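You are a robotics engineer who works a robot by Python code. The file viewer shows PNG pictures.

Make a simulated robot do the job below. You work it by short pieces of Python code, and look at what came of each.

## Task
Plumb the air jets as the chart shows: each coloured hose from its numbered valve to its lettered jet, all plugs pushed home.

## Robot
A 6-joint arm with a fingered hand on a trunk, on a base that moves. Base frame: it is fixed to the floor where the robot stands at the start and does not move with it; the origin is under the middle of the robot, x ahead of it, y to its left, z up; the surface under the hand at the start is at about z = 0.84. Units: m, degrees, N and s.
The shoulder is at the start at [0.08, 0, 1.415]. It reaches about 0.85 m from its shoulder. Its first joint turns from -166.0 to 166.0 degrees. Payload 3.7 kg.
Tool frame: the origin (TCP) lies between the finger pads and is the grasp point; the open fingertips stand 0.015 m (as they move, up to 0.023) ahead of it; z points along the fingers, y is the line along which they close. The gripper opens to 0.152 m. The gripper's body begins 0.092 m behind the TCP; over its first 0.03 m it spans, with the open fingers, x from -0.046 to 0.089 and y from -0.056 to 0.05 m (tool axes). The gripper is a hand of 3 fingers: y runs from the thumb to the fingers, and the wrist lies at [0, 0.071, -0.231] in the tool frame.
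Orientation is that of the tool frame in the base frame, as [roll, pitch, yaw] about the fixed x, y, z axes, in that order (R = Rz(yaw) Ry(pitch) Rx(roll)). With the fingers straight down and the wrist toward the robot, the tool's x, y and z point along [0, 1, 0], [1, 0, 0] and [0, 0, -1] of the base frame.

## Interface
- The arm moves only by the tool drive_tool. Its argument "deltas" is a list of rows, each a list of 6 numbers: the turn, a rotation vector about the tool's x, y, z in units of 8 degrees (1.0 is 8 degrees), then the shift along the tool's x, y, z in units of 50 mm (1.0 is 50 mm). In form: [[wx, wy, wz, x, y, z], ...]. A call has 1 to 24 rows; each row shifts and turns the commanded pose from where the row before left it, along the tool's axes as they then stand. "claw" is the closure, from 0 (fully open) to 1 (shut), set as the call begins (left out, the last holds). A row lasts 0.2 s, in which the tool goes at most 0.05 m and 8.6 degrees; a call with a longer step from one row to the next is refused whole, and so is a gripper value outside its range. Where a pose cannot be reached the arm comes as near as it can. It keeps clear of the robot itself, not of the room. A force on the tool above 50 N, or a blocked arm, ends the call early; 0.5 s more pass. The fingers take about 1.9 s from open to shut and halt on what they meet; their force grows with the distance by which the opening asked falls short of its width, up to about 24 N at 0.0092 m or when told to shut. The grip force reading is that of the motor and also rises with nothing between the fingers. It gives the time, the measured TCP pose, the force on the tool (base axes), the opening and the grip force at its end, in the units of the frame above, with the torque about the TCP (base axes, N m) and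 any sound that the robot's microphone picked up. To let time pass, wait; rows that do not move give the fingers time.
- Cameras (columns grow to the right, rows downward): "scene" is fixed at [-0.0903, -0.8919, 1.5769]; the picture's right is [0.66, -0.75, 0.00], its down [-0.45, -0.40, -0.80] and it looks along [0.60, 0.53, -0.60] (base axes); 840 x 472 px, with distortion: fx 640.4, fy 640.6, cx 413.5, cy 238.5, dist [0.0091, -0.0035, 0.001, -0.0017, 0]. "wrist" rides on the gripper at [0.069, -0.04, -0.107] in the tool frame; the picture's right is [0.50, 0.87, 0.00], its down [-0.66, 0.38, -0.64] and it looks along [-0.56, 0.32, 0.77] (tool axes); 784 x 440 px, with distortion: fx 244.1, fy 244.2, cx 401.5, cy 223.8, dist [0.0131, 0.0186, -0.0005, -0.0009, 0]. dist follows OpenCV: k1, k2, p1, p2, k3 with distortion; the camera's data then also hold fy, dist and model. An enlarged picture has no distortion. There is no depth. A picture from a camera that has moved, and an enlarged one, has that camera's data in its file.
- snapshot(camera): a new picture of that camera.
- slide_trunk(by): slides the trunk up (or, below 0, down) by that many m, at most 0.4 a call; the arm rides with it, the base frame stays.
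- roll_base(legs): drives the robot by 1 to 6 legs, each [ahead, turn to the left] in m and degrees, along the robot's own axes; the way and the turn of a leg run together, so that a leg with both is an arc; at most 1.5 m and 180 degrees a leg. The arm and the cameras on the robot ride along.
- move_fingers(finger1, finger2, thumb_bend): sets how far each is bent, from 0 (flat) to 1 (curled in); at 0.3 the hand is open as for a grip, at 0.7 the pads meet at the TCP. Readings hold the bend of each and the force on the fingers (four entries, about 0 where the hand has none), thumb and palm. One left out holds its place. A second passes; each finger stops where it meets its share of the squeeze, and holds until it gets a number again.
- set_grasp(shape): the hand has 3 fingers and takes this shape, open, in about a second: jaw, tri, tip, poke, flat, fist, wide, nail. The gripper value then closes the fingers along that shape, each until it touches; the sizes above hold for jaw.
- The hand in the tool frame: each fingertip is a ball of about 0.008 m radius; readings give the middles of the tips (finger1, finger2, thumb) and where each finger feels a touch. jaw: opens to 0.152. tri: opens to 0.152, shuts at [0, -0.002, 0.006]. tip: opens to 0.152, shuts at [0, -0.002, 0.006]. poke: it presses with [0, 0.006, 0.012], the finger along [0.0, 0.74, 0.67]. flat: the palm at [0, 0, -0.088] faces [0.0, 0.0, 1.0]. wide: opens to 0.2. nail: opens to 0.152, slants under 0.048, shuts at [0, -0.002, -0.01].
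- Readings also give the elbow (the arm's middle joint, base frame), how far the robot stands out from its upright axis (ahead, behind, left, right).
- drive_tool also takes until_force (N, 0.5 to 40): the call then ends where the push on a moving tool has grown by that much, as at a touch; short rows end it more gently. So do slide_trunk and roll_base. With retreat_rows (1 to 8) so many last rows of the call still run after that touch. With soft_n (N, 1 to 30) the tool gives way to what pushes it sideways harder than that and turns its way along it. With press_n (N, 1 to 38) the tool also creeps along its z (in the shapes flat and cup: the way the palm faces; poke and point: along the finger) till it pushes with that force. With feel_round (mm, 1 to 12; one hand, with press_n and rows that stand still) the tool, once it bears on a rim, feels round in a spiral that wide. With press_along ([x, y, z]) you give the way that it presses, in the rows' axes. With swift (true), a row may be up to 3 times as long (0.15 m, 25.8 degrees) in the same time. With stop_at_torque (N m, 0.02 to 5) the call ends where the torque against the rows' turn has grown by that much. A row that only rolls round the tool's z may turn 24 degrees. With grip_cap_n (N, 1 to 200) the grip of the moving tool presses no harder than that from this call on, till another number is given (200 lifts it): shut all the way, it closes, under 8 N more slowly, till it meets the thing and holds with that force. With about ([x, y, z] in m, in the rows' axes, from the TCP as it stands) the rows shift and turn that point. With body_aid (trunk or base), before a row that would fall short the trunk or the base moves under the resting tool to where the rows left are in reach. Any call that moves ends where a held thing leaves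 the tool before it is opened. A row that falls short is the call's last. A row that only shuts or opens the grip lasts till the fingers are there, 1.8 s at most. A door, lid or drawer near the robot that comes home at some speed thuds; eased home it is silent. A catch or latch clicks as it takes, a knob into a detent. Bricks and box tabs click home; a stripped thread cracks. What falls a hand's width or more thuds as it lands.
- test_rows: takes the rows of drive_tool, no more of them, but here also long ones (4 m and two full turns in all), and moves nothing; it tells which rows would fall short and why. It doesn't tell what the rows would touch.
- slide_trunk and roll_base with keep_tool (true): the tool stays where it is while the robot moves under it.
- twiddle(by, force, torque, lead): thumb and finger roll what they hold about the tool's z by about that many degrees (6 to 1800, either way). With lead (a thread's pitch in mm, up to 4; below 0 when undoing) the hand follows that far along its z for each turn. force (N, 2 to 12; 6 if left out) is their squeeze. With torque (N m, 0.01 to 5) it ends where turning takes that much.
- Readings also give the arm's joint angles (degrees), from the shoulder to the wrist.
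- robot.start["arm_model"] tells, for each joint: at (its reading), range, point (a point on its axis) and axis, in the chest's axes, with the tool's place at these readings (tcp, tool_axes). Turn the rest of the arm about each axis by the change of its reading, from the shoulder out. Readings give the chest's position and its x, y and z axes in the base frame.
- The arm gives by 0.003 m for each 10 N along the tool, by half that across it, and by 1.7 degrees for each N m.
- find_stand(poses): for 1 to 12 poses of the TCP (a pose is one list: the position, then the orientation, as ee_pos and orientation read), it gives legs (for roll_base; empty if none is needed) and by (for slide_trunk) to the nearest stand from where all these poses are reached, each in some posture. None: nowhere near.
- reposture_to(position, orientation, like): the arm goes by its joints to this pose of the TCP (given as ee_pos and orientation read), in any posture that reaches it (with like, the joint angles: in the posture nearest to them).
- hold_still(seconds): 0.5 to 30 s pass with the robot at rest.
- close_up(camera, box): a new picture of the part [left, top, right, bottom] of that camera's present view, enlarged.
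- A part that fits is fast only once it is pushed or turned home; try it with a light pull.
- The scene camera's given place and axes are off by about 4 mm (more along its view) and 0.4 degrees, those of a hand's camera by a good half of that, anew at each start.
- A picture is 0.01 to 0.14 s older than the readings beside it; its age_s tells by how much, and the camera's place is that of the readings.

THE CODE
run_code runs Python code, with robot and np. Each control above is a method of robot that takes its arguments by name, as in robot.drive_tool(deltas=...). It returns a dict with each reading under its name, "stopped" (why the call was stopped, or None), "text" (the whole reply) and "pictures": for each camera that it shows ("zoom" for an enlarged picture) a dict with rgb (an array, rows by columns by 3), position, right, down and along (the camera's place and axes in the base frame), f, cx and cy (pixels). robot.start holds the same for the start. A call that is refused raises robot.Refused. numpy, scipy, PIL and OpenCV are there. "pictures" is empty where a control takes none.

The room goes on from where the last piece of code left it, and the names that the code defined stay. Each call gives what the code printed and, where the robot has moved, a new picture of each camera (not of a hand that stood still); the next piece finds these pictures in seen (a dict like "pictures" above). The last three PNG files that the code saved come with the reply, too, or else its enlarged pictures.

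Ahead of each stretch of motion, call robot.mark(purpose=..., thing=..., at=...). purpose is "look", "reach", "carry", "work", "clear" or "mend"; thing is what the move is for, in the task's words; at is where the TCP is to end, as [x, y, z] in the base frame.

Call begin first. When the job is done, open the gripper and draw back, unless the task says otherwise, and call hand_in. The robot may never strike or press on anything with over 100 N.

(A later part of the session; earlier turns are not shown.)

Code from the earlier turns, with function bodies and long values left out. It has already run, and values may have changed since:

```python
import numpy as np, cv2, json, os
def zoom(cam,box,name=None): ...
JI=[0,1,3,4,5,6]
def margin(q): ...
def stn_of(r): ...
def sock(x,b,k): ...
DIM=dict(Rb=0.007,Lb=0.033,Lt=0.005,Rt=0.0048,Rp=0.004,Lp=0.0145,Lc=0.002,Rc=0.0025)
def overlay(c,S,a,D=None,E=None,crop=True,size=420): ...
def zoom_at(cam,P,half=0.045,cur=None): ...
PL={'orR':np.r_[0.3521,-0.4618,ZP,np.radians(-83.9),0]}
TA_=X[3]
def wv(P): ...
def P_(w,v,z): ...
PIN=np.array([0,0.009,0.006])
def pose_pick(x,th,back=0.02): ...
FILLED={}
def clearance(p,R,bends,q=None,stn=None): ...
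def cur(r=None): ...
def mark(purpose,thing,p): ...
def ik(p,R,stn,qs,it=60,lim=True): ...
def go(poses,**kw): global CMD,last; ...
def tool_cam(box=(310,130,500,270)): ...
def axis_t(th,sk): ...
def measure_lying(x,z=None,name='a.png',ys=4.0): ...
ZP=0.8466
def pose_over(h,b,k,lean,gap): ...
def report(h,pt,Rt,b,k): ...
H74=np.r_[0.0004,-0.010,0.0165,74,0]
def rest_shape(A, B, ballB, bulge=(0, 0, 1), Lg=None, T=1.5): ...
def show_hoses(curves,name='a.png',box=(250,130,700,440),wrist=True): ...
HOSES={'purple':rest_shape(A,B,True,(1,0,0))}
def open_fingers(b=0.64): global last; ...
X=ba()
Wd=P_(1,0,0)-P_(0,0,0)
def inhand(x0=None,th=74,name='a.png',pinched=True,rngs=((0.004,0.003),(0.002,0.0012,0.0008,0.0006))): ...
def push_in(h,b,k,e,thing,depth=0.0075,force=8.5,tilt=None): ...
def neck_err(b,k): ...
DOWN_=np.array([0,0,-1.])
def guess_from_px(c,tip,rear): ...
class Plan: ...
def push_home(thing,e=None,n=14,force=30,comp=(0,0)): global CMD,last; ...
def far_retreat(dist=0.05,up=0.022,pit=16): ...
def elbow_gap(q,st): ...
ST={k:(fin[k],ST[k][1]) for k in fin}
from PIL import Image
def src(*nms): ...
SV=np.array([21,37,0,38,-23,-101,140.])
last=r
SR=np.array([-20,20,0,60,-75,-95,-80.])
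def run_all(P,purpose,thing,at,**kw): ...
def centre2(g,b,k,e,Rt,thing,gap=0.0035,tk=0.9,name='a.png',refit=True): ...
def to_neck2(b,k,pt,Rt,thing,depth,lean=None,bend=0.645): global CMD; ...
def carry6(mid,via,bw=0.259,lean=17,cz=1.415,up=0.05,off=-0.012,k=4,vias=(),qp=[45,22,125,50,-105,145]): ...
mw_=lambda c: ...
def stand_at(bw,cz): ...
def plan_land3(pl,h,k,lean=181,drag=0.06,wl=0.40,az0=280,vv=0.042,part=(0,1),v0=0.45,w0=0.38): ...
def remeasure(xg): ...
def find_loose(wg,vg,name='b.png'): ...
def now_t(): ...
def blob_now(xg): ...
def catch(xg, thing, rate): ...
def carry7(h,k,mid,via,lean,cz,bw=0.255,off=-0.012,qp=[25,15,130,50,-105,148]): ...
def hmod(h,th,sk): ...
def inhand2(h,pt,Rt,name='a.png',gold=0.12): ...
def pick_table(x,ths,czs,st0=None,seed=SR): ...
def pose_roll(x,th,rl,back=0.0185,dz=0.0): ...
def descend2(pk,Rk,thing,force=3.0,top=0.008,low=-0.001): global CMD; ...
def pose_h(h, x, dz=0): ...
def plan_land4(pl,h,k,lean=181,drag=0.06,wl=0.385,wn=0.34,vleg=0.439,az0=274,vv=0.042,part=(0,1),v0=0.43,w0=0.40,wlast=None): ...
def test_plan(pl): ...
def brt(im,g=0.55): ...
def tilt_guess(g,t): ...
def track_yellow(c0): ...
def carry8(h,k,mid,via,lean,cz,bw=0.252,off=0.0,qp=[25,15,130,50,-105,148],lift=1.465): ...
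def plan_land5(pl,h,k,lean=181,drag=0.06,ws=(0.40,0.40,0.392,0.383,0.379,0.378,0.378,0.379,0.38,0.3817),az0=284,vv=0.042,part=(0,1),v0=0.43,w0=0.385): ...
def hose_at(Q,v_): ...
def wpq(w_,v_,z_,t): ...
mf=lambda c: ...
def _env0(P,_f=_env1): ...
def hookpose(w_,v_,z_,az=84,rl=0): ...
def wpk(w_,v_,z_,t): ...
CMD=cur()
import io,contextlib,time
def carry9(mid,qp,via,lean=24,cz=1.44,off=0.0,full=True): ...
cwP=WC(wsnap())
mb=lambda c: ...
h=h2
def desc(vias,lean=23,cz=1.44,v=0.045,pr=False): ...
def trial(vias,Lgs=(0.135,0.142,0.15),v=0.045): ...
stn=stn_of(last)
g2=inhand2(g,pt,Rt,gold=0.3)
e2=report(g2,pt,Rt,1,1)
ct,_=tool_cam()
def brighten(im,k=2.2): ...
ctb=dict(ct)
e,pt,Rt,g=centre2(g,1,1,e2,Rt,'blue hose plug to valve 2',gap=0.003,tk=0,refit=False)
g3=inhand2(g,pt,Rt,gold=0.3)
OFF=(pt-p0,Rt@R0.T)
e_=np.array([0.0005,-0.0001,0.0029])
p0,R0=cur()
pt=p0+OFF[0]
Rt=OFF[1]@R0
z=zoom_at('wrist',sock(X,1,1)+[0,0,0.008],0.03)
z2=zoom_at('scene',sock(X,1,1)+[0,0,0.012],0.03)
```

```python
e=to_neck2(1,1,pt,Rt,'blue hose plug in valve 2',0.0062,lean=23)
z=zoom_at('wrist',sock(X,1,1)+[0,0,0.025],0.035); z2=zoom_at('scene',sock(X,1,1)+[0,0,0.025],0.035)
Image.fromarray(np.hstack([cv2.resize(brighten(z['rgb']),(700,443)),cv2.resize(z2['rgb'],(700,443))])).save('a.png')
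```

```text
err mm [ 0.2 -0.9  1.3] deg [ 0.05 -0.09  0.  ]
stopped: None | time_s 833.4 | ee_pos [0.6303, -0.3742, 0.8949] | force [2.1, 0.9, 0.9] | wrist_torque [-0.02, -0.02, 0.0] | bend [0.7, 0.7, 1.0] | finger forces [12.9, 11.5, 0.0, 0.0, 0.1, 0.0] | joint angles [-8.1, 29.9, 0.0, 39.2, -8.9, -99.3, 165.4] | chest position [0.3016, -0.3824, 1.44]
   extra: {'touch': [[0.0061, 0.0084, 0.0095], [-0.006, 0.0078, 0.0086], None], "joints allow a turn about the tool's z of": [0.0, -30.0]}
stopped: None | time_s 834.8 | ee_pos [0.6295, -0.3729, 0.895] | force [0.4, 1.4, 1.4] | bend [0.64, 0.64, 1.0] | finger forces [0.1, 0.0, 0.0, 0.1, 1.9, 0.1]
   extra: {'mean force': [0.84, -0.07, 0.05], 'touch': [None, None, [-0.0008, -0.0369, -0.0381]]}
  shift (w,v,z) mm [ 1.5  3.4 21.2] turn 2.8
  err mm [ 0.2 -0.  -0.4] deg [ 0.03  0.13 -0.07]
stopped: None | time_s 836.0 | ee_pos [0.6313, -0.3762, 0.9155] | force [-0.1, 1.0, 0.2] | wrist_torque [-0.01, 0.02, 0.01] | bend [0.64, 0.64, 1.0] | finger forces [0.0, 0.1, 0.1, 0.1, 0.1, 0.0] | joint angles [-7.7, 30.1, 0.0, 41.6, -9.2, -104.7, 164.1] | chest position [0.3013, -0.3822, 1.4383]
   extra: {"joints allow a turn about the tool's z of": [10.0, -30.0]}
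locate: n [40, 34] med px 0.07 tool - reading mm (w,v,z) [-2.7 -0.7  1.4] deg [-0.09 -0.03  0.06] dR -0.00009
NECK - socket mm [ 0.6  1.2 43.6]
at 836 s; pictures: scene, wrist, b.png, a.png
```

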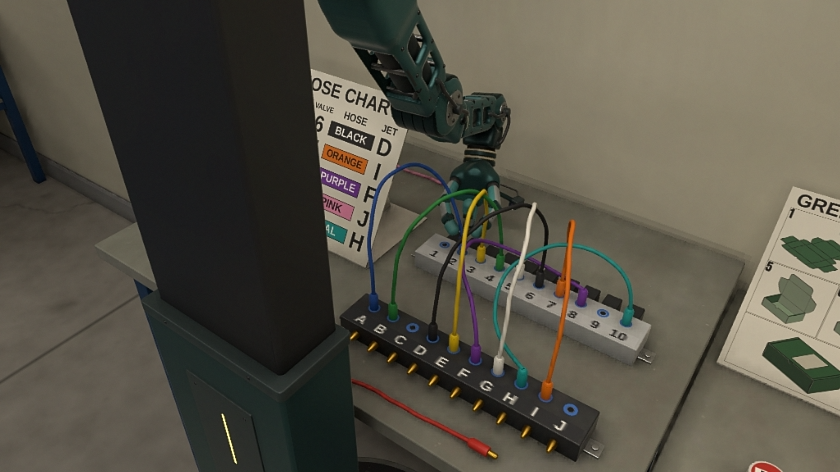

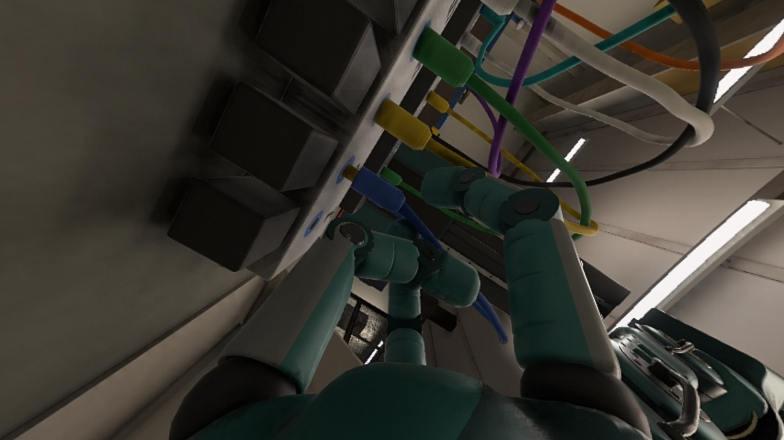

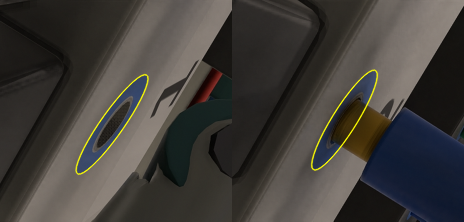

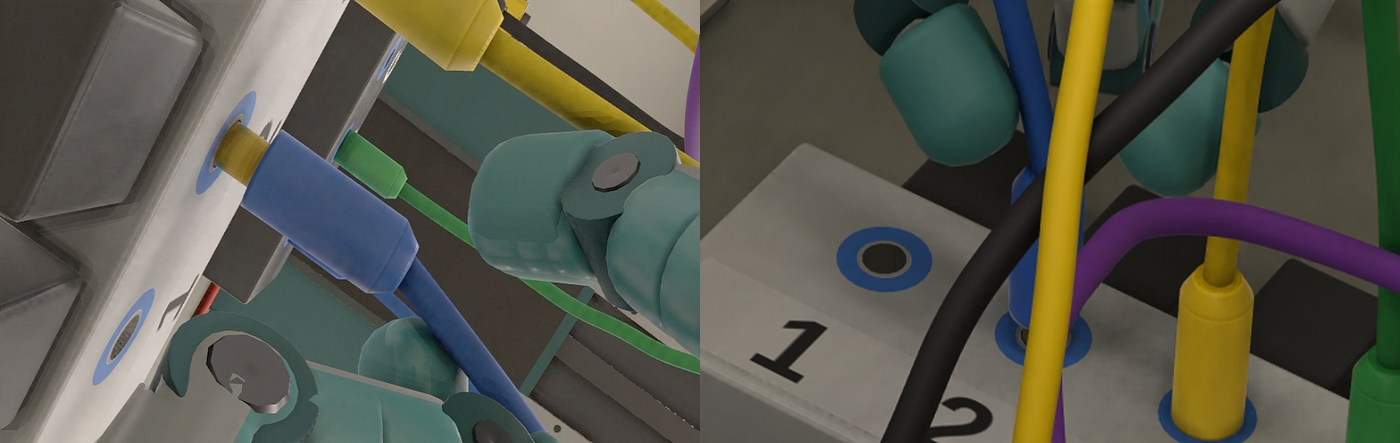

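```python
r=push_home('blue hose plug in valve 2',e,n=15,force=28)
print(wv(np.array(r['ee_pos'])))
```

```text
stopped: None | time_s 838.0 | ee_pos [0.6321, -0.3767, 0.9151] | force [-0.3, -1.3, 0.3] | bend [0.71, 0.71, 1.0] | finger forces [0.0, 0.0, 0.0, 0.0, 0.0, 0.1]
   extra: {'mean force': [-0.38, -0.21, 0.42]}
  err mm [ 1.5 -0.5 21. ] deg [-0.16  0.48  0.03]
stopped: stopped in row 10: the force on the tool changed by as much as was asked; the commanded pose now lies on the row's line, as far along as the tool got | time_s 840.5 | ee_pos [0.6319, -0.3756, 0.9079] | force [-2.3, 0.6, 4.4] | wrist_torque [0.0, -0.02, 0.0] | bend [0.7, 0.7, 1.0] | finger forces [7.7, 8.2, 0.0, 0.0, 0.0, 0.0] | joint angles [-7.8, 32.6, 0.0, 34.4, -9.1, -100.5, 165.0] | chest position [0.2991, -0.3832, 1.4396]
   extra: {'touch': [[0.0042, 0.0026, 0.0025], [-0.0048, 0.003, 0.0031], None], "joints allow a turn about the tool's z of": [10.0, -20.0], 'stopped in row 10': "the force on the tool changed by as much as was asked; the commanded pose now lies on the row's line, as far along as the tool got"}
SOUND: []
[0.59   0.4385 0.9079]
at 841 s; pictures: scene, wrist
```

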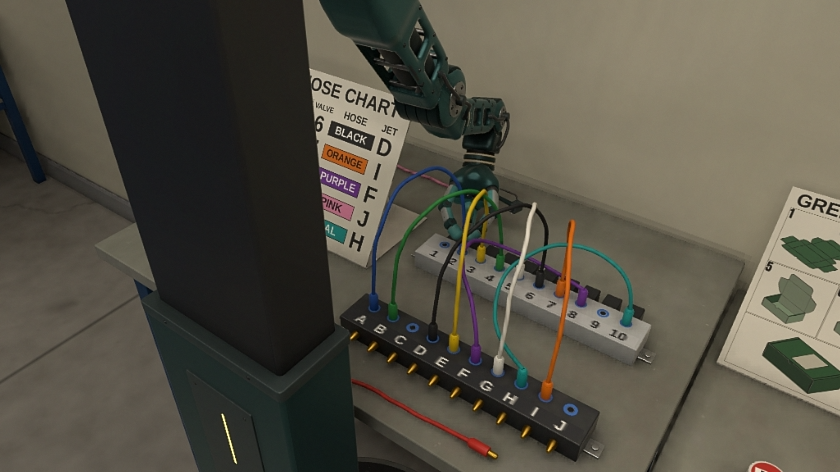

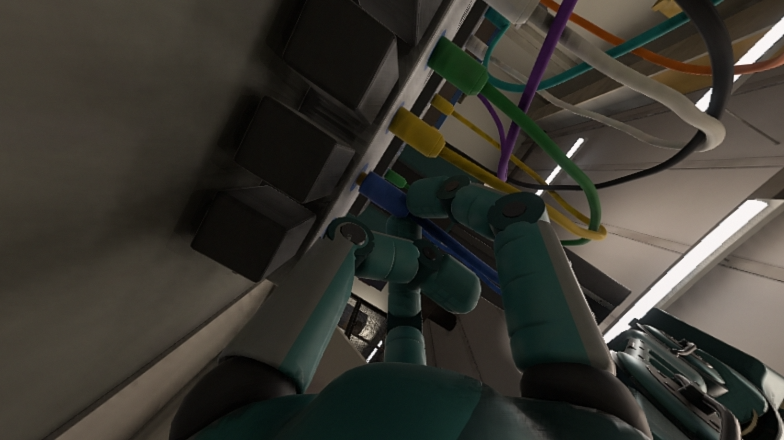

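```python
print(last['text'])
z=zoom_at('wrist',sock(X,1,1)+[0,0,0.02],0.035); z2=zoom_at('scene',sock(X,1,1)+[0,0,0.025],0.035)
Image.fromarray(np.hstack([cv2.resize(brighten(z['rgb']),(784,443)),cv2.resize(z2['rgb'],(700,443))])).save('a.png')
z3=zoom('scene',(370,50,550,230)); Image.fromarray(z3['rgb']).save('c.png')
e=neck_err(1,1)
p,R=cur(); print({k:(round(float(v[0]),3),v[1]) for k,v in clearance(p,R,[.70,.70,1],np.array(last['joint angles']),stn_of(last)).items() if v[0]<0.04})
```

```text
time_s: 840.5
ee_pos: [0.6319, -0.3756, 0.9079]
orientation: [105.4, 0.1, -61.2]
force: [-2.3, 0.6, 4.4]
wrist_torque: [0.0, -0.02, 0.0]
grip_width: 0.0362
finger_force: 8.4
shape: fingers
bend: [0.7, 0.7, 1.0]
finger forces: [7.7, 8.2, 0.0, 0.0, 0.0, 0.0]
fingertips: [[0.0094, 0.0054, 0.0015], [-0.01, 0.0069, 0.0025], [-0.0004, 0.0287, -0.0431]]
touch: [[0.0042, 0.0026, 0.0025], [-0.0048, 0.003, 0.0031], -]
joint angles: [-7.8, 32.6, 0.0, 34.4, -9.1, -100.5, 165.0]
elbow: [0.5887, -0.3286, 1.1719]
joints allow a turn about the tool's z of: [10.0, -20.0]
trunk travel left (down, up): [-0.8, 0.04]
robot x, y, heading: [0.296, -0.3818, 4.9]
stands out: [0.572, 0.268, 0.304, 0.304]
chest position: [0.2991, -0.3832, 1.4396]
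chest axes: [[0.9963, 0.0864, 0.001], [-0.0864, 0.9963, 0.0], [-0.001, -0.0001, 1.0]]
stopped in row 10: the force on the tool changed by as much as was asked; the commanded pose now lies on the row's line, as far along as the tool got
locate: n [9, 28] med px 0.11 tool - reading mm (w,v,z) [-3.5 -0.9  0.4] deg [ 0.06 -0.04  0.08] dR -0.00006
NECK - socket mm [ 0.6  0.5 35.1]
{'table': (0.038, 'cam'), 'valves': (0.025, 'f3.0'), 'coils': (0.009, 'f3.0'), 'chart': (0.026, 'fore'), 'plug3': (0.016, 'f1.tip'), 'h_yellow': (0.016, 'f1.tip')}
at 841 s; pictures: a.png, c.png, b.png
```

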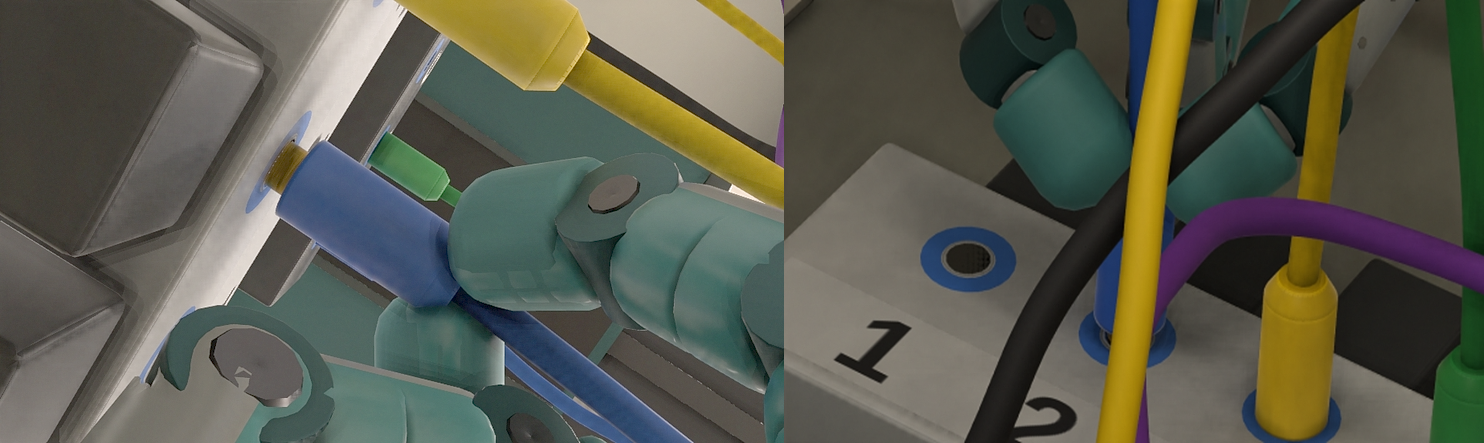

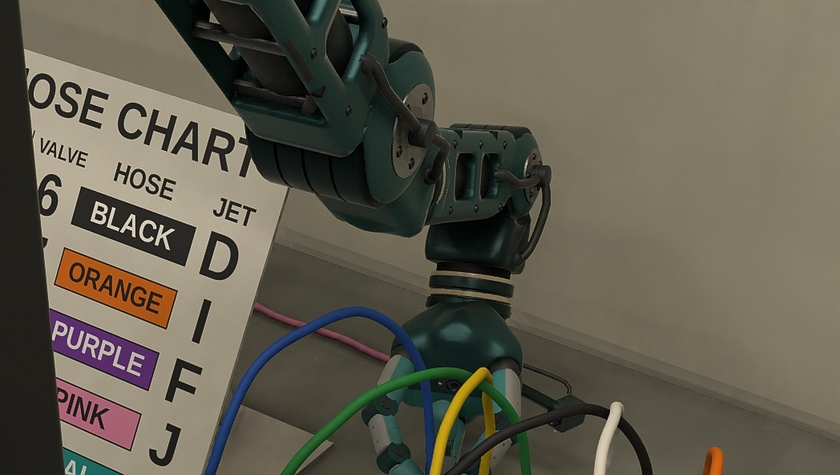

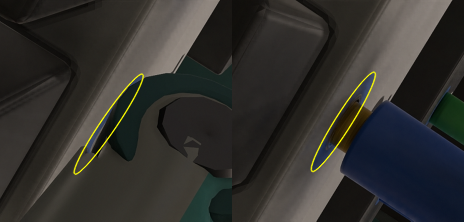

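```python
p,R=CMD; mark('work','blue hose plug in valve 2',p+[0,0,-0.005])
P=[(p+[0,0,-0.002*(i+1)]+Wd*0.0000,R) for i in range(12)]
r=go(P,until_force=34); print('SOUND:',[l for l in r['text'].split('\n') if 'heard' in l])
z=zoom_at('wrist',sock(X,1,1)+[0,0,0.02],0.035); z2=zoom_at('scene',sock(X,1,1)+[0,0,0.025],0.035)
Image.fromarray(np.hstack([cv2.resize(brighten(z['rgb']),(784,443)),cv2.resize(z2['rgb'],(700,443))])).save('a.png')
```

```text
err mm [0.3 1.1 8.7] deg [ 0.55 -1.64 -0.3 ]
stopped: None | time_s 843.2 | ee_pos [0.6322, -0.3745, 0.8926] | force [-3.9, -1.0, 33.3] | wrist_torque [0.53, -0.85, -0.09] | bend [0.7, 0.68, 1.0] | finger forces [10.6, 12.6, 0.1, 0.0, 25.1, 0.1] | joint angles [-7.8, 38.4, 0.0, 19.5, -8.8, -90.0, 166.6] | chest position [0.2942, -0.3828, 1.441]
   extra: {'touch': [[0.0052, 0.0073, 0.0068], [-0.0067, 0.0079, 0.006], [-0.002, -0.0352, -0.041]], 'out of reach, approached as far as the arm can': 'row 11 (row 11: the arm is stretched; short by 0.004 m and 0.0 degrees)', "joints allow a turn about the tool's z of": [0.0, 0.0], 'heard': 'snap'}
SOUND: ['heard: snap']
at 843 s; pictures: scene, wrist, a.png
```

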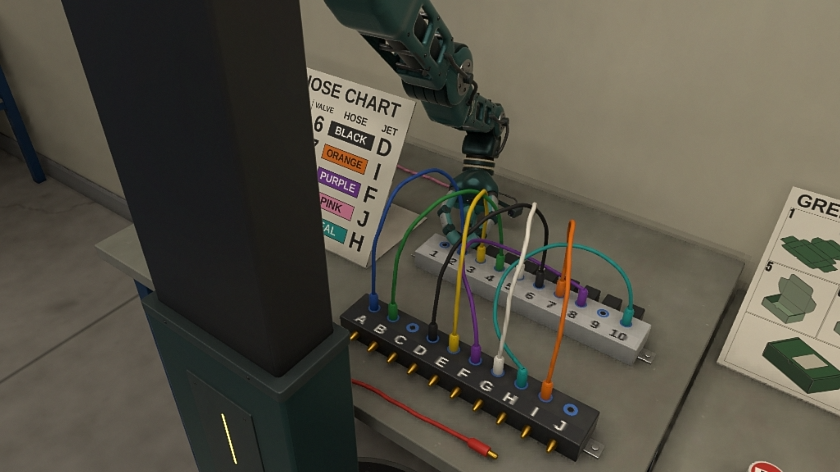

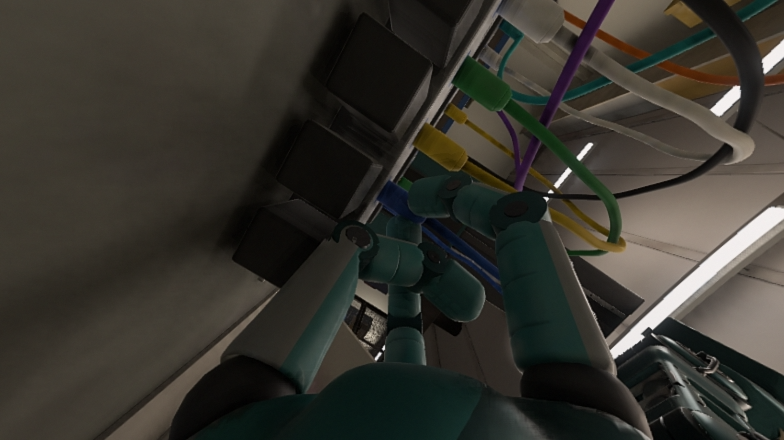

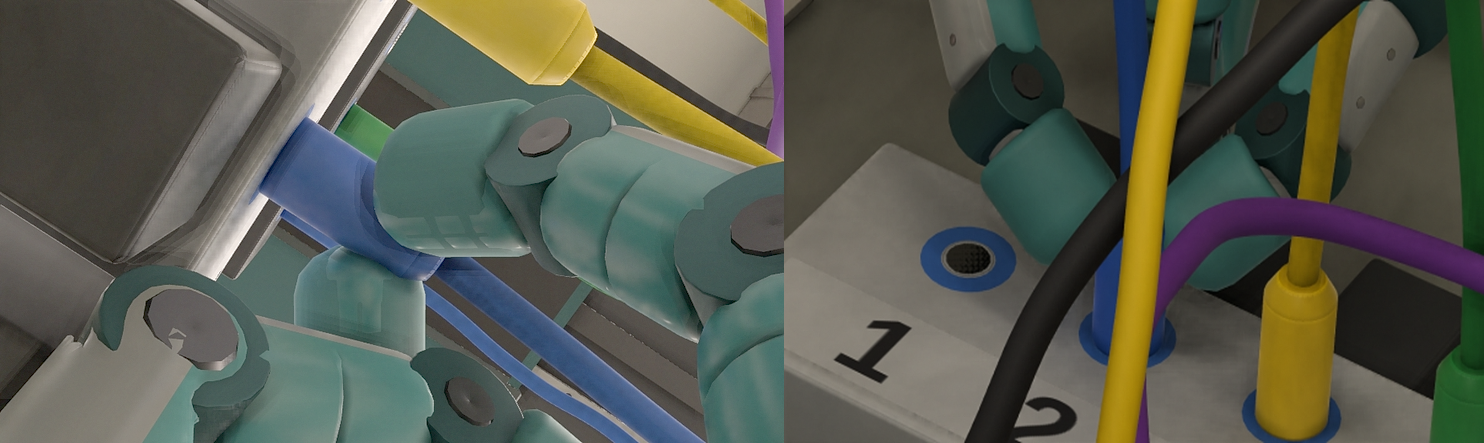

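```python
p,R=CMD; mark('clear','blue hose plug in valve 2',cur()[0]+[0,0,0.02])
go([(p+[0,0,0.006],R),(p+[0,0,0.0115],R)])
open_fingers(0.64); CMD=cur()
FILLED[(1,1)]='blue'
```

```text
err mm [ 1.  -0.9  2. ] deg [ 0.73 -1.54 -0.4 ]
stopped: None | time_s 844.1 | ee_pos [0.6329, -0.3765, 0.8974] | force [1.7, 0.1, -3.0] | wrist_torque [0.02, -0.04, 0.04] | bend [0.7, 0.69, 0.99] | finger forces [15.1, 13.2, 0.0, 0.0, 0.0, 0.0] | joint angles [-7.7, 32.3, 0.0, 33.8, -8.6, -97.9, 165.4] | chest position [0.3017, -0.383, 1.4407]
   extra: {'touch': [[0.0049, 0.007, 0.0071], [-0.0072, 0.0068, 0.0065], None], "joints allow a turn about the tool's z of": [0.0, -20.0]}
stopped: None | time_s 845.5 | ee_pos [0.6306, -0.3767, 0.9001] | force [0.0, -0.5, 0.6] | bend [0.64, 0.64, 1.0] | finger forces [0.0, 0.0, 0.0, 0.0, 0.1, 0.0]
   extra: {'mean force': [0.64, -0.04, -0.59]}
at 845 s; pictures: scene, wrist
```

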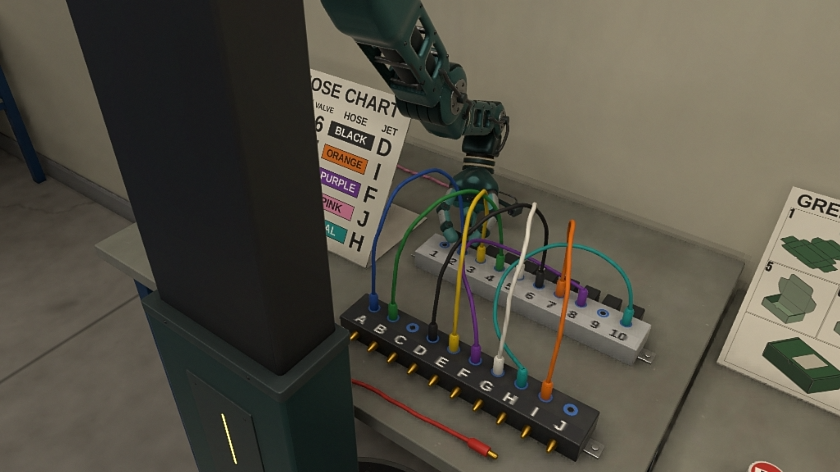

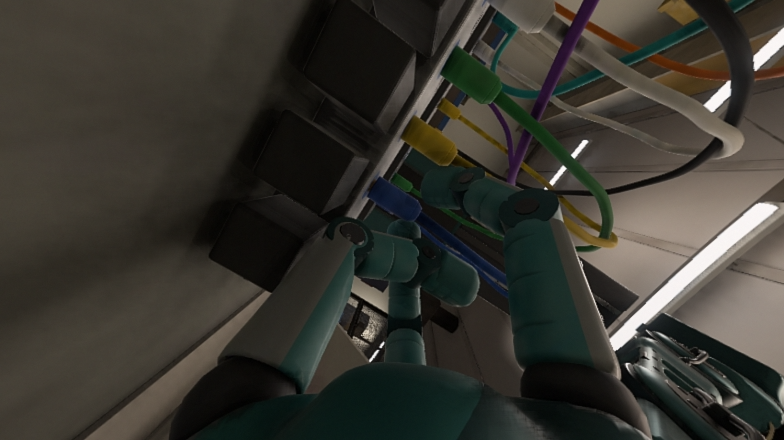

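```python
Qb=rest_shape((wv(sock(X,0,0)),DOWN_),(wv(sock(X,1,1)),DOWN_),True,bulge=(0,0,1),Lg=0.16,T=0.6)
print(np.round(Qb[12],3)); HOSES['blue']=Qb; ST['blue']=(Qb,ST['green'][1]); print(ST['green'][1])
show_hoses([(Qb,(255,0,255)),(HOSES['green'],(255,255,0))],wrist=False)
h74=hmod(H74,72,0)
def scan(b,k,leans,bws,czs,seeds_,gaps=(0.008,-0.0075),hm=h74,top=1):
    for lean in leans:
        best=[]
        for bw in bws:
            for cz in czs:
                st_=stand_at(bw,cz)
                for sd in seeds_:
                    m=99; cls={}; ok=True; q=np.array(sd,float)
                    for gap in gaps:
                        ph,Rh_=pose_over(hm,b,k,lean,gap); q,e_=ik(ph,Rh_,st_,q,it=30,lim=False)
                        if e_>1e-3: ok=False; break
                        m=min(m,margin(q))
                    if not ok or m<2: continue
                    cl=clearance(ph,Rh_,[.66,.66,1],q,st_); hard=min(v[0] for k_,v in cl.items() if not k_.startswith('h_') and not k_.startswith('plug') and k_ not in('coils','valves','table','jets'))
                    best.append((min(m/12,hard/0.025,(q[3]-15)/20,elbow_gap(q,st_)/0.04+0.5),bw,cz,round(m),np.round(q[JI]).astype(int).tolist(),{k_:(round(float(v[0]),3),v[1]) for k_,v in cl.items() if v[0]<0.025 and k_ not in ('table',)}))
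        best.sort(key=lambda t:-t[0])
        for t in best[:top]: print(lean,'%.2f'%t[0],*t[1:])
        if not best: print(lean,'none')
SVn=np.array([0,37,0,38,23,-101,-160.]); SN=np.array([0,0,0,85,0,-40,0.])
t0=time.time()
scan(1,0,(-40,-30,-20,-10,10,15,20,25,30),(0.2,0.23,0.258),(1.38,1.41,1.44,1.47),(SV,SVn)); print(time.time()-t0)
scan(1,0,(120,130,140,150,160,170,180),(0.0,0.05,0.1,0.15),(1.41,1.47),(SN,)); print(time.time()-t0)
```

```text
[0.48  0.421 1.072]
(1, 1)
-40 0.74 0.258 1.44 9 [16, 27, 44, 12, -101, -158] {'valves': (0.017, 'f3.0'), 'coils': (0.0, 'f3.0'), 'plug3': (0.013, 'f1.1'), 'plug2': (-0.005, 'f1.tip'), 'h_green': (0.017, 'fore'), 'h_yellow': (-0.003, 'f1.0'), 'h_blue': (-0.011, 'f1.1')}
-30 0.68 0.258 1.44 8 [12, 31, 37, 9, -99, -164] {'valves': (0.019, 'f1.tip'), 'coils': (0.002, 'f3.0'), 'plug3': (0.016, 'f1.1'), 'plug2': (-0.005, 'f1.tip'), 'h_yellow': (0.007, 'f1.0'), 'h_blue': (-0.011, 'f1.1')}
-20 0.28 0.23 1.41 3 [7, 40, 26, 7, -98, -169] {'valves': (0.019, 'f1.tip'), 'coils': (0.004, 'f3.0'), 'plug3': (0.021, 'f1.1'), 'plug2': (-0.003, 'f1.tip'), 'h_yellow': (0.017, 'f1.1'), 'h_blue': (-0.006, 'f1.1')}
-10 none
10 none
15 none
20 none
25 -0.12 0.258 1.41 2 [-14, 29, 47, -7, -108, 167] {'valves': (0.019, 'f1.tip'), 'coils': (0.006, 'f3.0'), 'chart': (-0.003, 'fore'), 'plug2': (0.014, 'f1.tip'), 'h_blue': (0.017, 'f1.tip')}
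30 -0.67 0.258 1.44 6 [-16, 33, 34, -8, -98, 166] {'valves': (0.019, 'f1.tip'), 'coils': (0.008, 'f3.0'), 'chart': (-0.017, 'fore'), 'plug2': (0.016, 'f1.tip'), 'h_blue': (0.019, 'f1.tip')}
1.4206528663635254
120 -1.37 0.0 1.41 34 [-26, 27, 51, -33, -78, 92] {'valves': (0.014, 'f3.0'), 'coils': (0.025, 'f1.tip'), 'chart': (-0.034, 'body'), 'chartfoot': (0.015, 'cam'), 'plug2': (0.023, 'f2.tip')}
130 -0.72 0.0 1.41 35 [-25, 19, 65, -32, -77, 80] {'valves': (0.009, 'f3.0'), 'chart': (-0.018, 'body'), 'plug2': (0.021, 'f2.tip'), 'h_blue': (0.024, 'f2.tip')}
140 -0.76 0.0 1.41 39 [-23, 12, 75, -29, -73, 67] {'valves': (0.008, 'f3.0'), 'chart': (-0.019, 'cam'), 'plug2': (0.018, 'f2.tip'), 'h_blue': (0.021, 'f2.tip')}
150 -0.63 0.0 1.41 43 [-20, 7, 82, -25, -69, 54] {'valves': (0.011, 'f3.0'), 'chart': (-0.016, 'cam'), 'plug2': (0.016, 'f2.tip'), 'h_blue': (0.019, 'f2.tip')}
160 0.13 0.0 1.41 48 [-15, 3, 87, -19, -64, 39] {'valves': (0.015, 'f3.1'), 'chart': (0.003, 'cam'), 'plug2': (0.012, 'f2.tip'), 'h_blue': (0.015, 'f2.tip')}
170 0.78 0.0 1.41 51 [-9, 0, 91, -11, -60, 21] {'valves': (0.017, 'f3.1'), 'chart': (0.02, 'cam'), 'plugA': (0.025, 'body'), 'plug2': (0.008, 'f2.tip'), 'h_blue': (-0.012, 'flange')}
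180 1.41 0.0 1.41 52 [-2, -1, 92, 0, -59, 1] {'valves': (0.018, 'f3.1'), 'plugA': (0.02, 'body'), 'plug2': (0.004, 'f2.tip'), 'h_green': (-0.005, 'flange'), 'h_blue': (-0.043, 'flange')}
1.794318437576294
at 845 s; pictures: a.png
```

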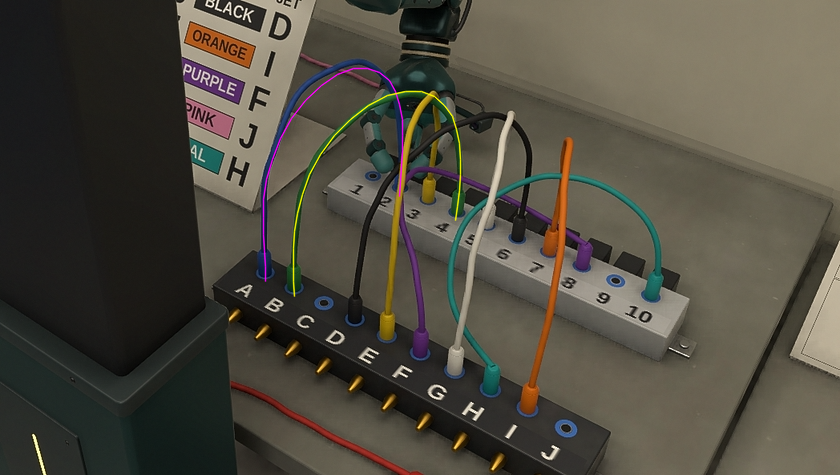

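```python
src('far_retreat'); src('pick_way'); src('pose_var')
print(pkR if 'pkR' in globals() else None, [k for k in PL] if isinstance(PL,dict) else type(PL))
xP=guess_from_px(cwP,(422,90),(396,95)); print(wv(xP[:3]),np.degrees(xP[3]-TA_)%360)
try: print(wv(PL['pkR'][:3]),np.degrees(PL['pkR'][3]-TA_)%360)
except Exception as ex: print(ex)
stn=stn_of(last); print(stn,wv(np.array([stn[0],stn[1],0])))
```

```text
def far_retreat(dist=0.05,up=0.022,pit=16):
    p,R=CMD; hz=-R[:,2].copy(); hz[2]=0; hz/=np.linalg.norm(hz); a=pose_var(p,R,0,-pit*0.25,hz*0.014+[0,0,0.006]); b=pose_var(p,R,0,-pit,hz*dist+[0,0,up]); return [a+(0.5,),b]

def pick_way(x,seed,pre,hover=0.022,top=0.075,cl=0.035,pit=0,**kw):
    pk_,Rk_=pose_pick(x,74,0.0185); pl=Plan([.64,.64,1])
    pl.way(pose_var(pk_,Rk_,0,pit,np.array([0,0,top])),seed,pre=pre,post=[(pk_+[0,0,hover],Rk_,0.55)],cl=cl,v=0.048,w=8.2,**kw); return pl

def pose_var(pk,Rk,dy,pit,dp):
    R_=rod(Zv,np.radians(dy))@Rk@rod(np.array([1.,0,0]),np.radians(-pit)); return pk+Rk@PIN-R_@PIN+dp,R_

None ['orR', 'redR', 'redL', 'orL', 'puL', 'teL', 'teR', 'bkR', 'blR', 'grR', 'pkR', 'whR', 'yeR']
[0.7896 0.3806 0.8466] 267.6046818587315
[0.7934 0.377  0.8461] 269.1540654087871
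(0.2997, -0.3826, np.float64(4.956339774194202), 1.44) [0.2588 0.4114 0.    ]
at 845 s; pictures: none, as the robot has not moved
```

```python
xP=np.r_[P_(0.7915,0.379,ZP),TA_+np.radians(268.5),0]
def ptab(x,ths,czs,sd=SR,bw=None,lim=0.04):
    for th in ths:
        for cz in czs:
            s_=(stn[0],stn[1],stn[2],cz) if bw is None else stand_at(bw,cz); pk_,Rk_=pose_pick(x,th,0.0185); q,e_=ik(pk_,Rk_,s_,sd,lim=False)
            if e_>1e-3: print(th,cz,'no'); continue
            cl=clearance(pk_,Rk_,[.64,.64,1],q,s_); print(th,cz,round(margin(q)),np.round(q[JI]).astype(int).tolist(),{k:(round(float(v[0]),3),v[1]) for k,v in cl.items() if v[0]<lim and k!='table'})
ptab(xP,(90,96,102,108),(1.36,1.40,1.44,1.47))
for v_ in (0.52,0.56,0.62):
    print('v',v_); ptab(np.r_[P_(0.79,v_,ZP),TA_+np.radians(270),0],(74,),(1.38,1.42,1.44,1.46))
```

```text
90 1.36 9 [-15, 31, 67, -40, -106, -83] {'chart': (-0.006, 'fore'), 'h_blue': (0.005, 'upper')}
90 1.4 16 [-15, 31, 57, -39, -99, -77] {'chart': (-0.014, 'fore'), 'h_blue': (0.028, 'upper')}
90 1.44 25 [-15, 34, 43, -38, -90, -70] {'chart': (-0.01, 'fore')}
90 1.47 17 [-15, 42, 19, -39, -77, -60] {'chart': (0.019, 'fore')}
96 1.36 10 [-12, 30, 70, -34, -105, -85] {'chart': (0.01, 'fore'), 'h_blue': (-0.007, 'upper')}
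96 1.4 17 [-12, 30, 61, -33, -98, -80] {'chart': (0.002, 'fore'), 'h_blue': (0.014, 'upper')}
96 1.44 26 [-12, 32, 48, -33, -89, -74] {'chart': (0.005, 'fore')}
96 1.47 31 [-12, 36, 33, -34, -80, -68] {'chart': (0.017, 'fore')}
102 1.36 11 [-9, 29, 72, -29, -104, -87] {'chart': (0.025, 'fore'), 'h_green': (0.039, 'upper'), 'h_blue': (-0.019, 'upper')}
102 1.4 19 [-9, 29, 63, -28, -96, -83] {'chart': (0.018, 'fore'), 'h_blue': (0.003, 'upper')}
102 1.44 28 [-9, 31, 51, -28, -87, -78] {'chart': (0.021, 'fore')}
102 1.47 36 [-9, 34, 38, -28, -79, -73] {'chart': (0.028, 'fore')}
108 1.36 12 [-6, 28, 74, -22, -103, -89] {'h_green': (0.028, 'upper'), 'h_yellow': (0.032, 'upper'), 'h_blue': (-0.031, 'upper')}
108 1.4 20 [-6, 28, 65, -22, -95, -85] {'chart': (0.034, 'fore'), 'h_green': (0.039, 'upper'), 'h_blue': (-0.005, 'upper')}
108 1.44 29 [-6, 30, 53, -22, -86, -81] {'chart': (0.036, 'fore'), 'h_blue': (0.036, 'upper')}
108 1.47 38 [-6, 33, 40, -22, -77, -78] {}
v 0.52
74 1.38 21 [-5, 28, 62, -56, -94, -87] {'chart': (0.035, 'fore'), 'h_green': (0.031, 'upper'), 'h_yellow': (0.038, 'upper'), 'h_blue': (-0.021, 'upper')}
74 1.42 27 [-5, 30, 49, -56, -88, -78] {'chart': (0.035, 'fore'), 'h_blue': (0.022, 'upper')}
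74 1.44 31 [-5, 33, 40, -56, -84, -73] {'chart': (0.036, 'fore')}
74 1.46 22 [-5, 38, 24, -58, -78, -64] {}
v 0.56
74 1.38 25 [0, 28, 62, -56, -90, -90] {'h_green': (0.015, 'upper'), 'h_yellow': (0.022, 'upper'), 'h_blue': (-0.031, 'upper')}
74 1.42 31 [0, 30, 50, -57, -84, -81] {'h_blue': (0.016, 'upper')}
74 1.44 35 [0, 32, 41, -57, -80, -76] {}
74 1.46 24 [0, 37, 26, -59, -75, -67] {}
v 0.62
74 1.38 32 [7, 29, 61, -56, -83, -94] {'h_green': (-0.003, 'upper'), 'h_yellow': (0.001, 'upper'), 'h_blue': (-0.027, 'upper')}
74 1.42 38 [7, 31, 47, -57, -77, -85] {'h_green': (0.034, 'upper'), 'h_yellow': (0.036, 'upper'), 'h_blue': (0.022, 'upper')}
74 1.44 35 [7, 34, 37, -59, -73, -79] {}
74 1.46 13 [7, 42, 15, -64, -66, -65] {}
at 845 s; pictures: none, as the robot has not moved
```

```python
pk_,Rk_=pose_pick(xP,106,0.017)
pl=Plan([.64,.64,1])
pl.way((pk_+[0,0,0.075],Rk_),SR,pre=far_retreat(),post=[(pk_+[0,0,0.022],Rk_,0.55)],cl=0.035,v=0.048,w=8.2,zmin=0.92)
print(pl.ok,len(pl.steps[0][1]))
P=pl.steps[0][1]; q=np.array(last['joint angles'],float)
for i,(p_,R_) in enumerate(P):
    q,e_=ik(p_,R_,stn,q,lim=False)
    if i%2==0 or i==len(P)-1:
        cl=clearance(p_,R_,[.64,.64,1],q,stn); print(i,np.round(wv(p_+R_@PIN),3),np.round(q[JI]).astype(int).tolist(),{k:(round(float(v[0]),3),v[1]) for k,v in cl.items() if v[0]<0.035})
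```

```text
rows 36 ikerr 0.0000 margin 7 (0, [-8, 31, 39, -8, -101, 165]) max dq 10 end [-7, 29, 60, -24, -91, -83] {'table': (0.0235, 'f1.tip', 35), 'coils': (0.011, 'f3.0', 0), 'plug3': (0.0107, 'f1.tip', 0), 'plug2': (0.0014, 'f2.tip', 0), 'h_yellow': (0.0136, 'f1.tip', 0), 'h_blue': (0.004, 'f2.tip', 0)}
True 36
0 [0.589 0.439 0.911] [-8, 31, 39, -8, -101, 165] {'valves': (0.028, 'f1.tip'), 'coils': (0.011, 'f3.0'), 'chart': (0.027, 'fore'), 'plug3': (0.011, 'f1.tip'), 'plug2': (0.001, 'f2.tip'), 'h_yellow': (0.014, 'f1.tip'), 'h_blue': (0.004, 'f2.tip')}
2 [0.623 0.431 0.927] [-8, 28, 57, -5, -105, 162] {'chart': (0.03, 'fore'), 'plug2': (0.032, 'f2.tip'), 'h_blue': (0.03, 'upper')}
4 [0.654 0.457 0.936] [-6, 30, 57, -4, -105, 147] {}
6 [0.68  0.485 0.937] [-5, 32, 55, -4, -105, 130] {}
8 [0.707 0.505 0.935] [-4, 32, 54, -5, -105, 113] {}
10 [0.735 0.516 0.931] [-5, 32, 55, -7, -106, 97] {}
12 [0.762 0.519 0.928] [-5, 31, 56, -9, -106, 81] {}
14 [0.789 0.516 0.925] [-6, 31, 58, -12, -107, 65] {}
16 [0.813 0.506 0.922] [-6, 30, 60, -15, -107, 48] {'chart': (0.035, 'fore')}
18 [0.834 0.492 0.921] [-6, 30, 61, -17, -107, 31] {'chart': (0.035, 'fore')}
20 [0.849 0.475 0.919] [-6, 30, 63, -20, -107, 14] {}
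22 [0.857 0.456 0.919] [-5, 30, 64, -22, -107, -3] {}
24 [0.858 0.438 0.919] [-5, 30, 64, -24, -107, -21] {}
26 [0.853 0.419 0.92 ] [-5, 31, 65, -25, -106, -38] {}
28 [0.84  0.402 0.922] [-5, 31, 67, -25, -105, -55] {}
30 [0.821 0.384 0.924] [-5, 30, 69, -25, -104, -71] {}
32 [0.799 0.367 0.92 ] [-6, 29, 71, -25, -102, -84] {'h_blue': (0.031, 'upper')}
34 [0.792 0.362 0.885] [-7, 28, 63, -24, -95, -84] {'chart': (0.033, 'fore'), 'h_blue': (0.031, 'upper')}
35 [0.792 0.362 0.871] [-7, 29, 60, -24, -91, -83] {'table': (0.024, 'f1.tip'), 'chart': (0.033, 'fore'), 'h_blue': (0.033, 'upper')}
at 845 s; pictures: none, as the robot has not moved
```

```python
r=run_all(P,'reach','pink hose plug',pk_)
xm=measure_lying(xP)
```

```text
err mm [0.7 0.6 0.6] deg [-0.11  0.09  0.1 ]
stopped: None | time_s 853.6 | ee_pos [0.8264, -0.2884, 0.8745] | force [0.2, -0.8, 0.2] | wrist_torque [-0.01, 0.0, -0.04] | bend [0.64, 0.64, 1.0] | finger forces [0.0, 0.0, 0.1, 0.0, 0.0, 0.0] | joint angles [-6.8, 28.8, 0.0, 59.3, -23.9, -91.4, -82.7] | chest position [0.3, -0.3826, 1.44]
   extra: {"joints allow a turn about the tool's z of": [50.0, -80.0]}
plug [0.7914 0.3791 0.8488] yaw 269.3 shift mm [-0.1 -0.1  2.2] [98] 0.039
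at 854 s; pictures: scene, wrist, a.png
```

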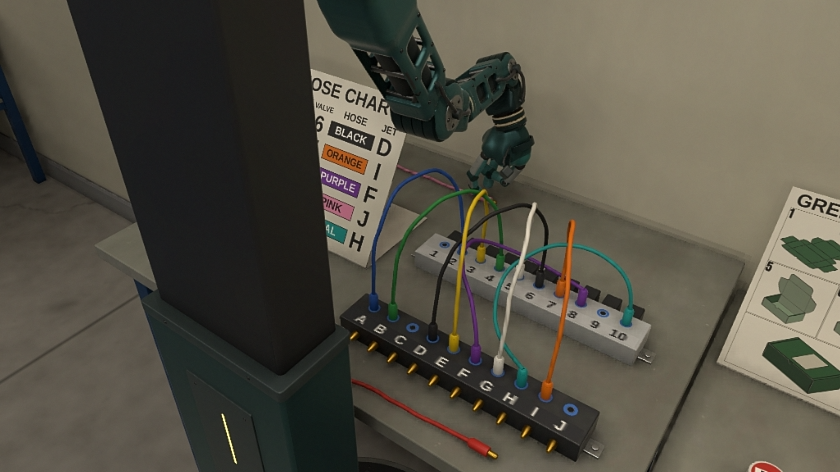

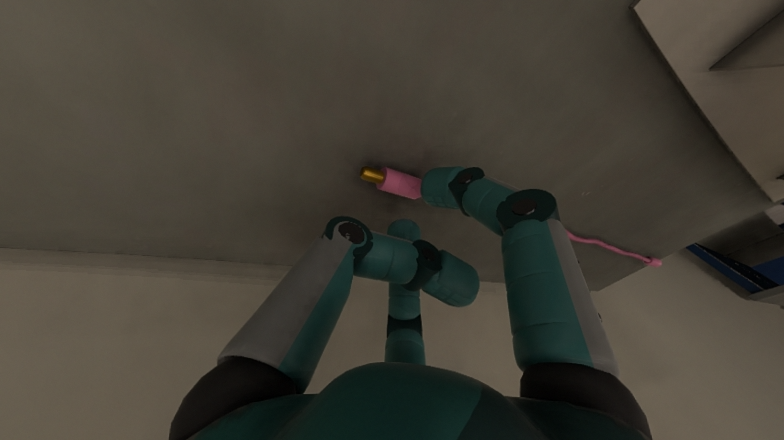

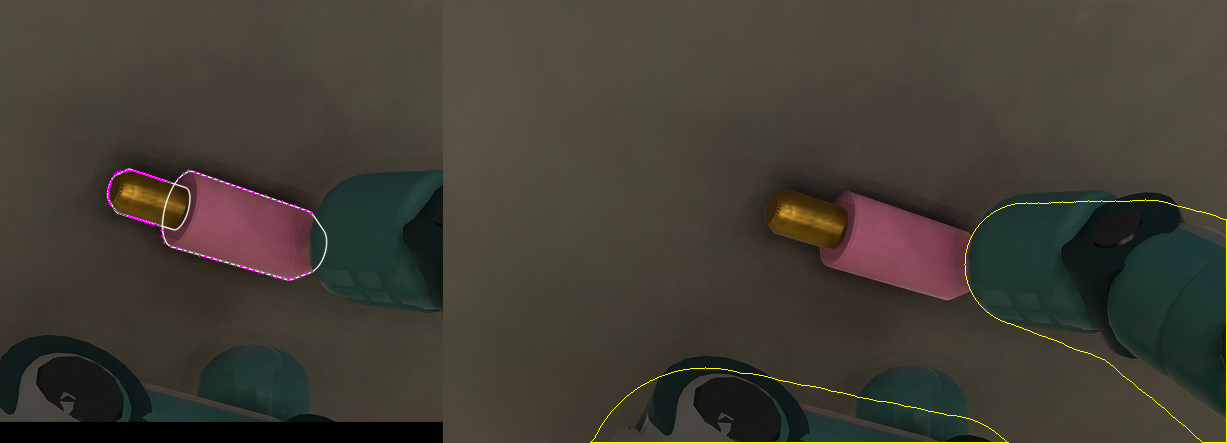

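```python
pk_,Rk_=pose_pick(xm,106,0.016)
descend2(pk_,Rk_,'pink hose plug',force=3.0,top=0.008,low=-0.002)
p,R=cur(); g0=np.r_[R.T@(np.r_[xm[:2],xm[2]]-p),106,0]
hq=inhand(g0)
```

```text
err mm [-0.6  0.5 -0.1] deg [-0.11  0.09  0.18]
stopped: None | time_s 856.3 | ee_pos [0.8244, -0.2902, 0.8533] | force [1.0, -0.5, 1.8] | wrist_torque [0.03, -0.02, 0.02] | bend [0.64, 0.64, 1.0] | finger forces [0.0, 1.6, 0.1, 0.1, 0.0, 0.0] | joint angles [-6.5, 29.3, 0.0, 54.1, -24.0, -86.5, -81.9] | chest position [0.3001, -0.3826, 1.44]
   extra: {'touch': [None, [-0.0178, 0.0044, 0.0165], None], "joints allow a turn about the tool's z of": [40.0, -80.0]}
  above pick height mm -0.8
  err mm [-0.5 -0.1 -1.1] deg [0. 0. 0.]
stopped: None | time_s 857.0 | ee_pos [0.8239, -0.2903, 0.8529] | force [0.7, 0.3, 0.5] | wrist_torque [0.01, 0.05, 0.0] | bend [0.64, 0.63, 1.0] | finger forces [0.4, 0.1, 0.1, 0.0, 0.0, 0.1] | joint angles [-6.5, 29.3, 0.0, 54.1, -24.0, -86.5, -81.8] | chest position [0.3, -0.3826, 1.44]
   extra: {'touch': [[0.0176, 0.0039, 0.0167], None, None], "joints allow a turn about the tool's z of": [40.0, -80.0]}
  err mm [-0.5 -0.1 -0.9] deg [-0.1  -0.01  0.  ]
stopped: None | time_s 857.4 | ee_pos [0.8239, -0.2903, 0.8538] | force [0.2, 0.5, -0.1] | wrist_torque [0.02, 0.0, -0.01] | bend [0.63, 0.64, 1.0] | finger forces [0.0, 0.0, 0.0, 0.0, 0.1, 0.0] | joint angles [-6.5, 29.2, 0.0, 54.4, -24.0, -86.8, -81.9] | chest position [0.3, -0.3825, 1.44]
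   extra: {"joints allow a turn about the tool's z of": [40.0, -80.0]}
stopped: None | time_s 858.5 | ee_pos [0.824, -0.2902, 0.8537] | force [-0.2, 0.5, -0.2] | bend [0.69, 0.69, 1.0] | finger forces [9.4, 9.5, 0.0, 0.0, 0.1, 0.0] | fingertips [[0.0102, 0.0055, 0.0047], [-0.0106, 0.0063, 0.0031], [0.0001, 0.0287, -0.0405]]
   extra: {'mean force': [0.04, 0.02, 0.12], 'touch': [[0.006, 0.0053, 0.0061], [-0.0059, 0.0052, 0.0068], None]}
in hand: shoulder [ 0.0008 -0.01    0.0034] theta 107.6 skew 0.5 pinch back 0.0189 x 0.0006 out 0.0032 [82] med 0.080 tipmid -0.0002
at 859 s; pictures: scene, wrist, a.png
```

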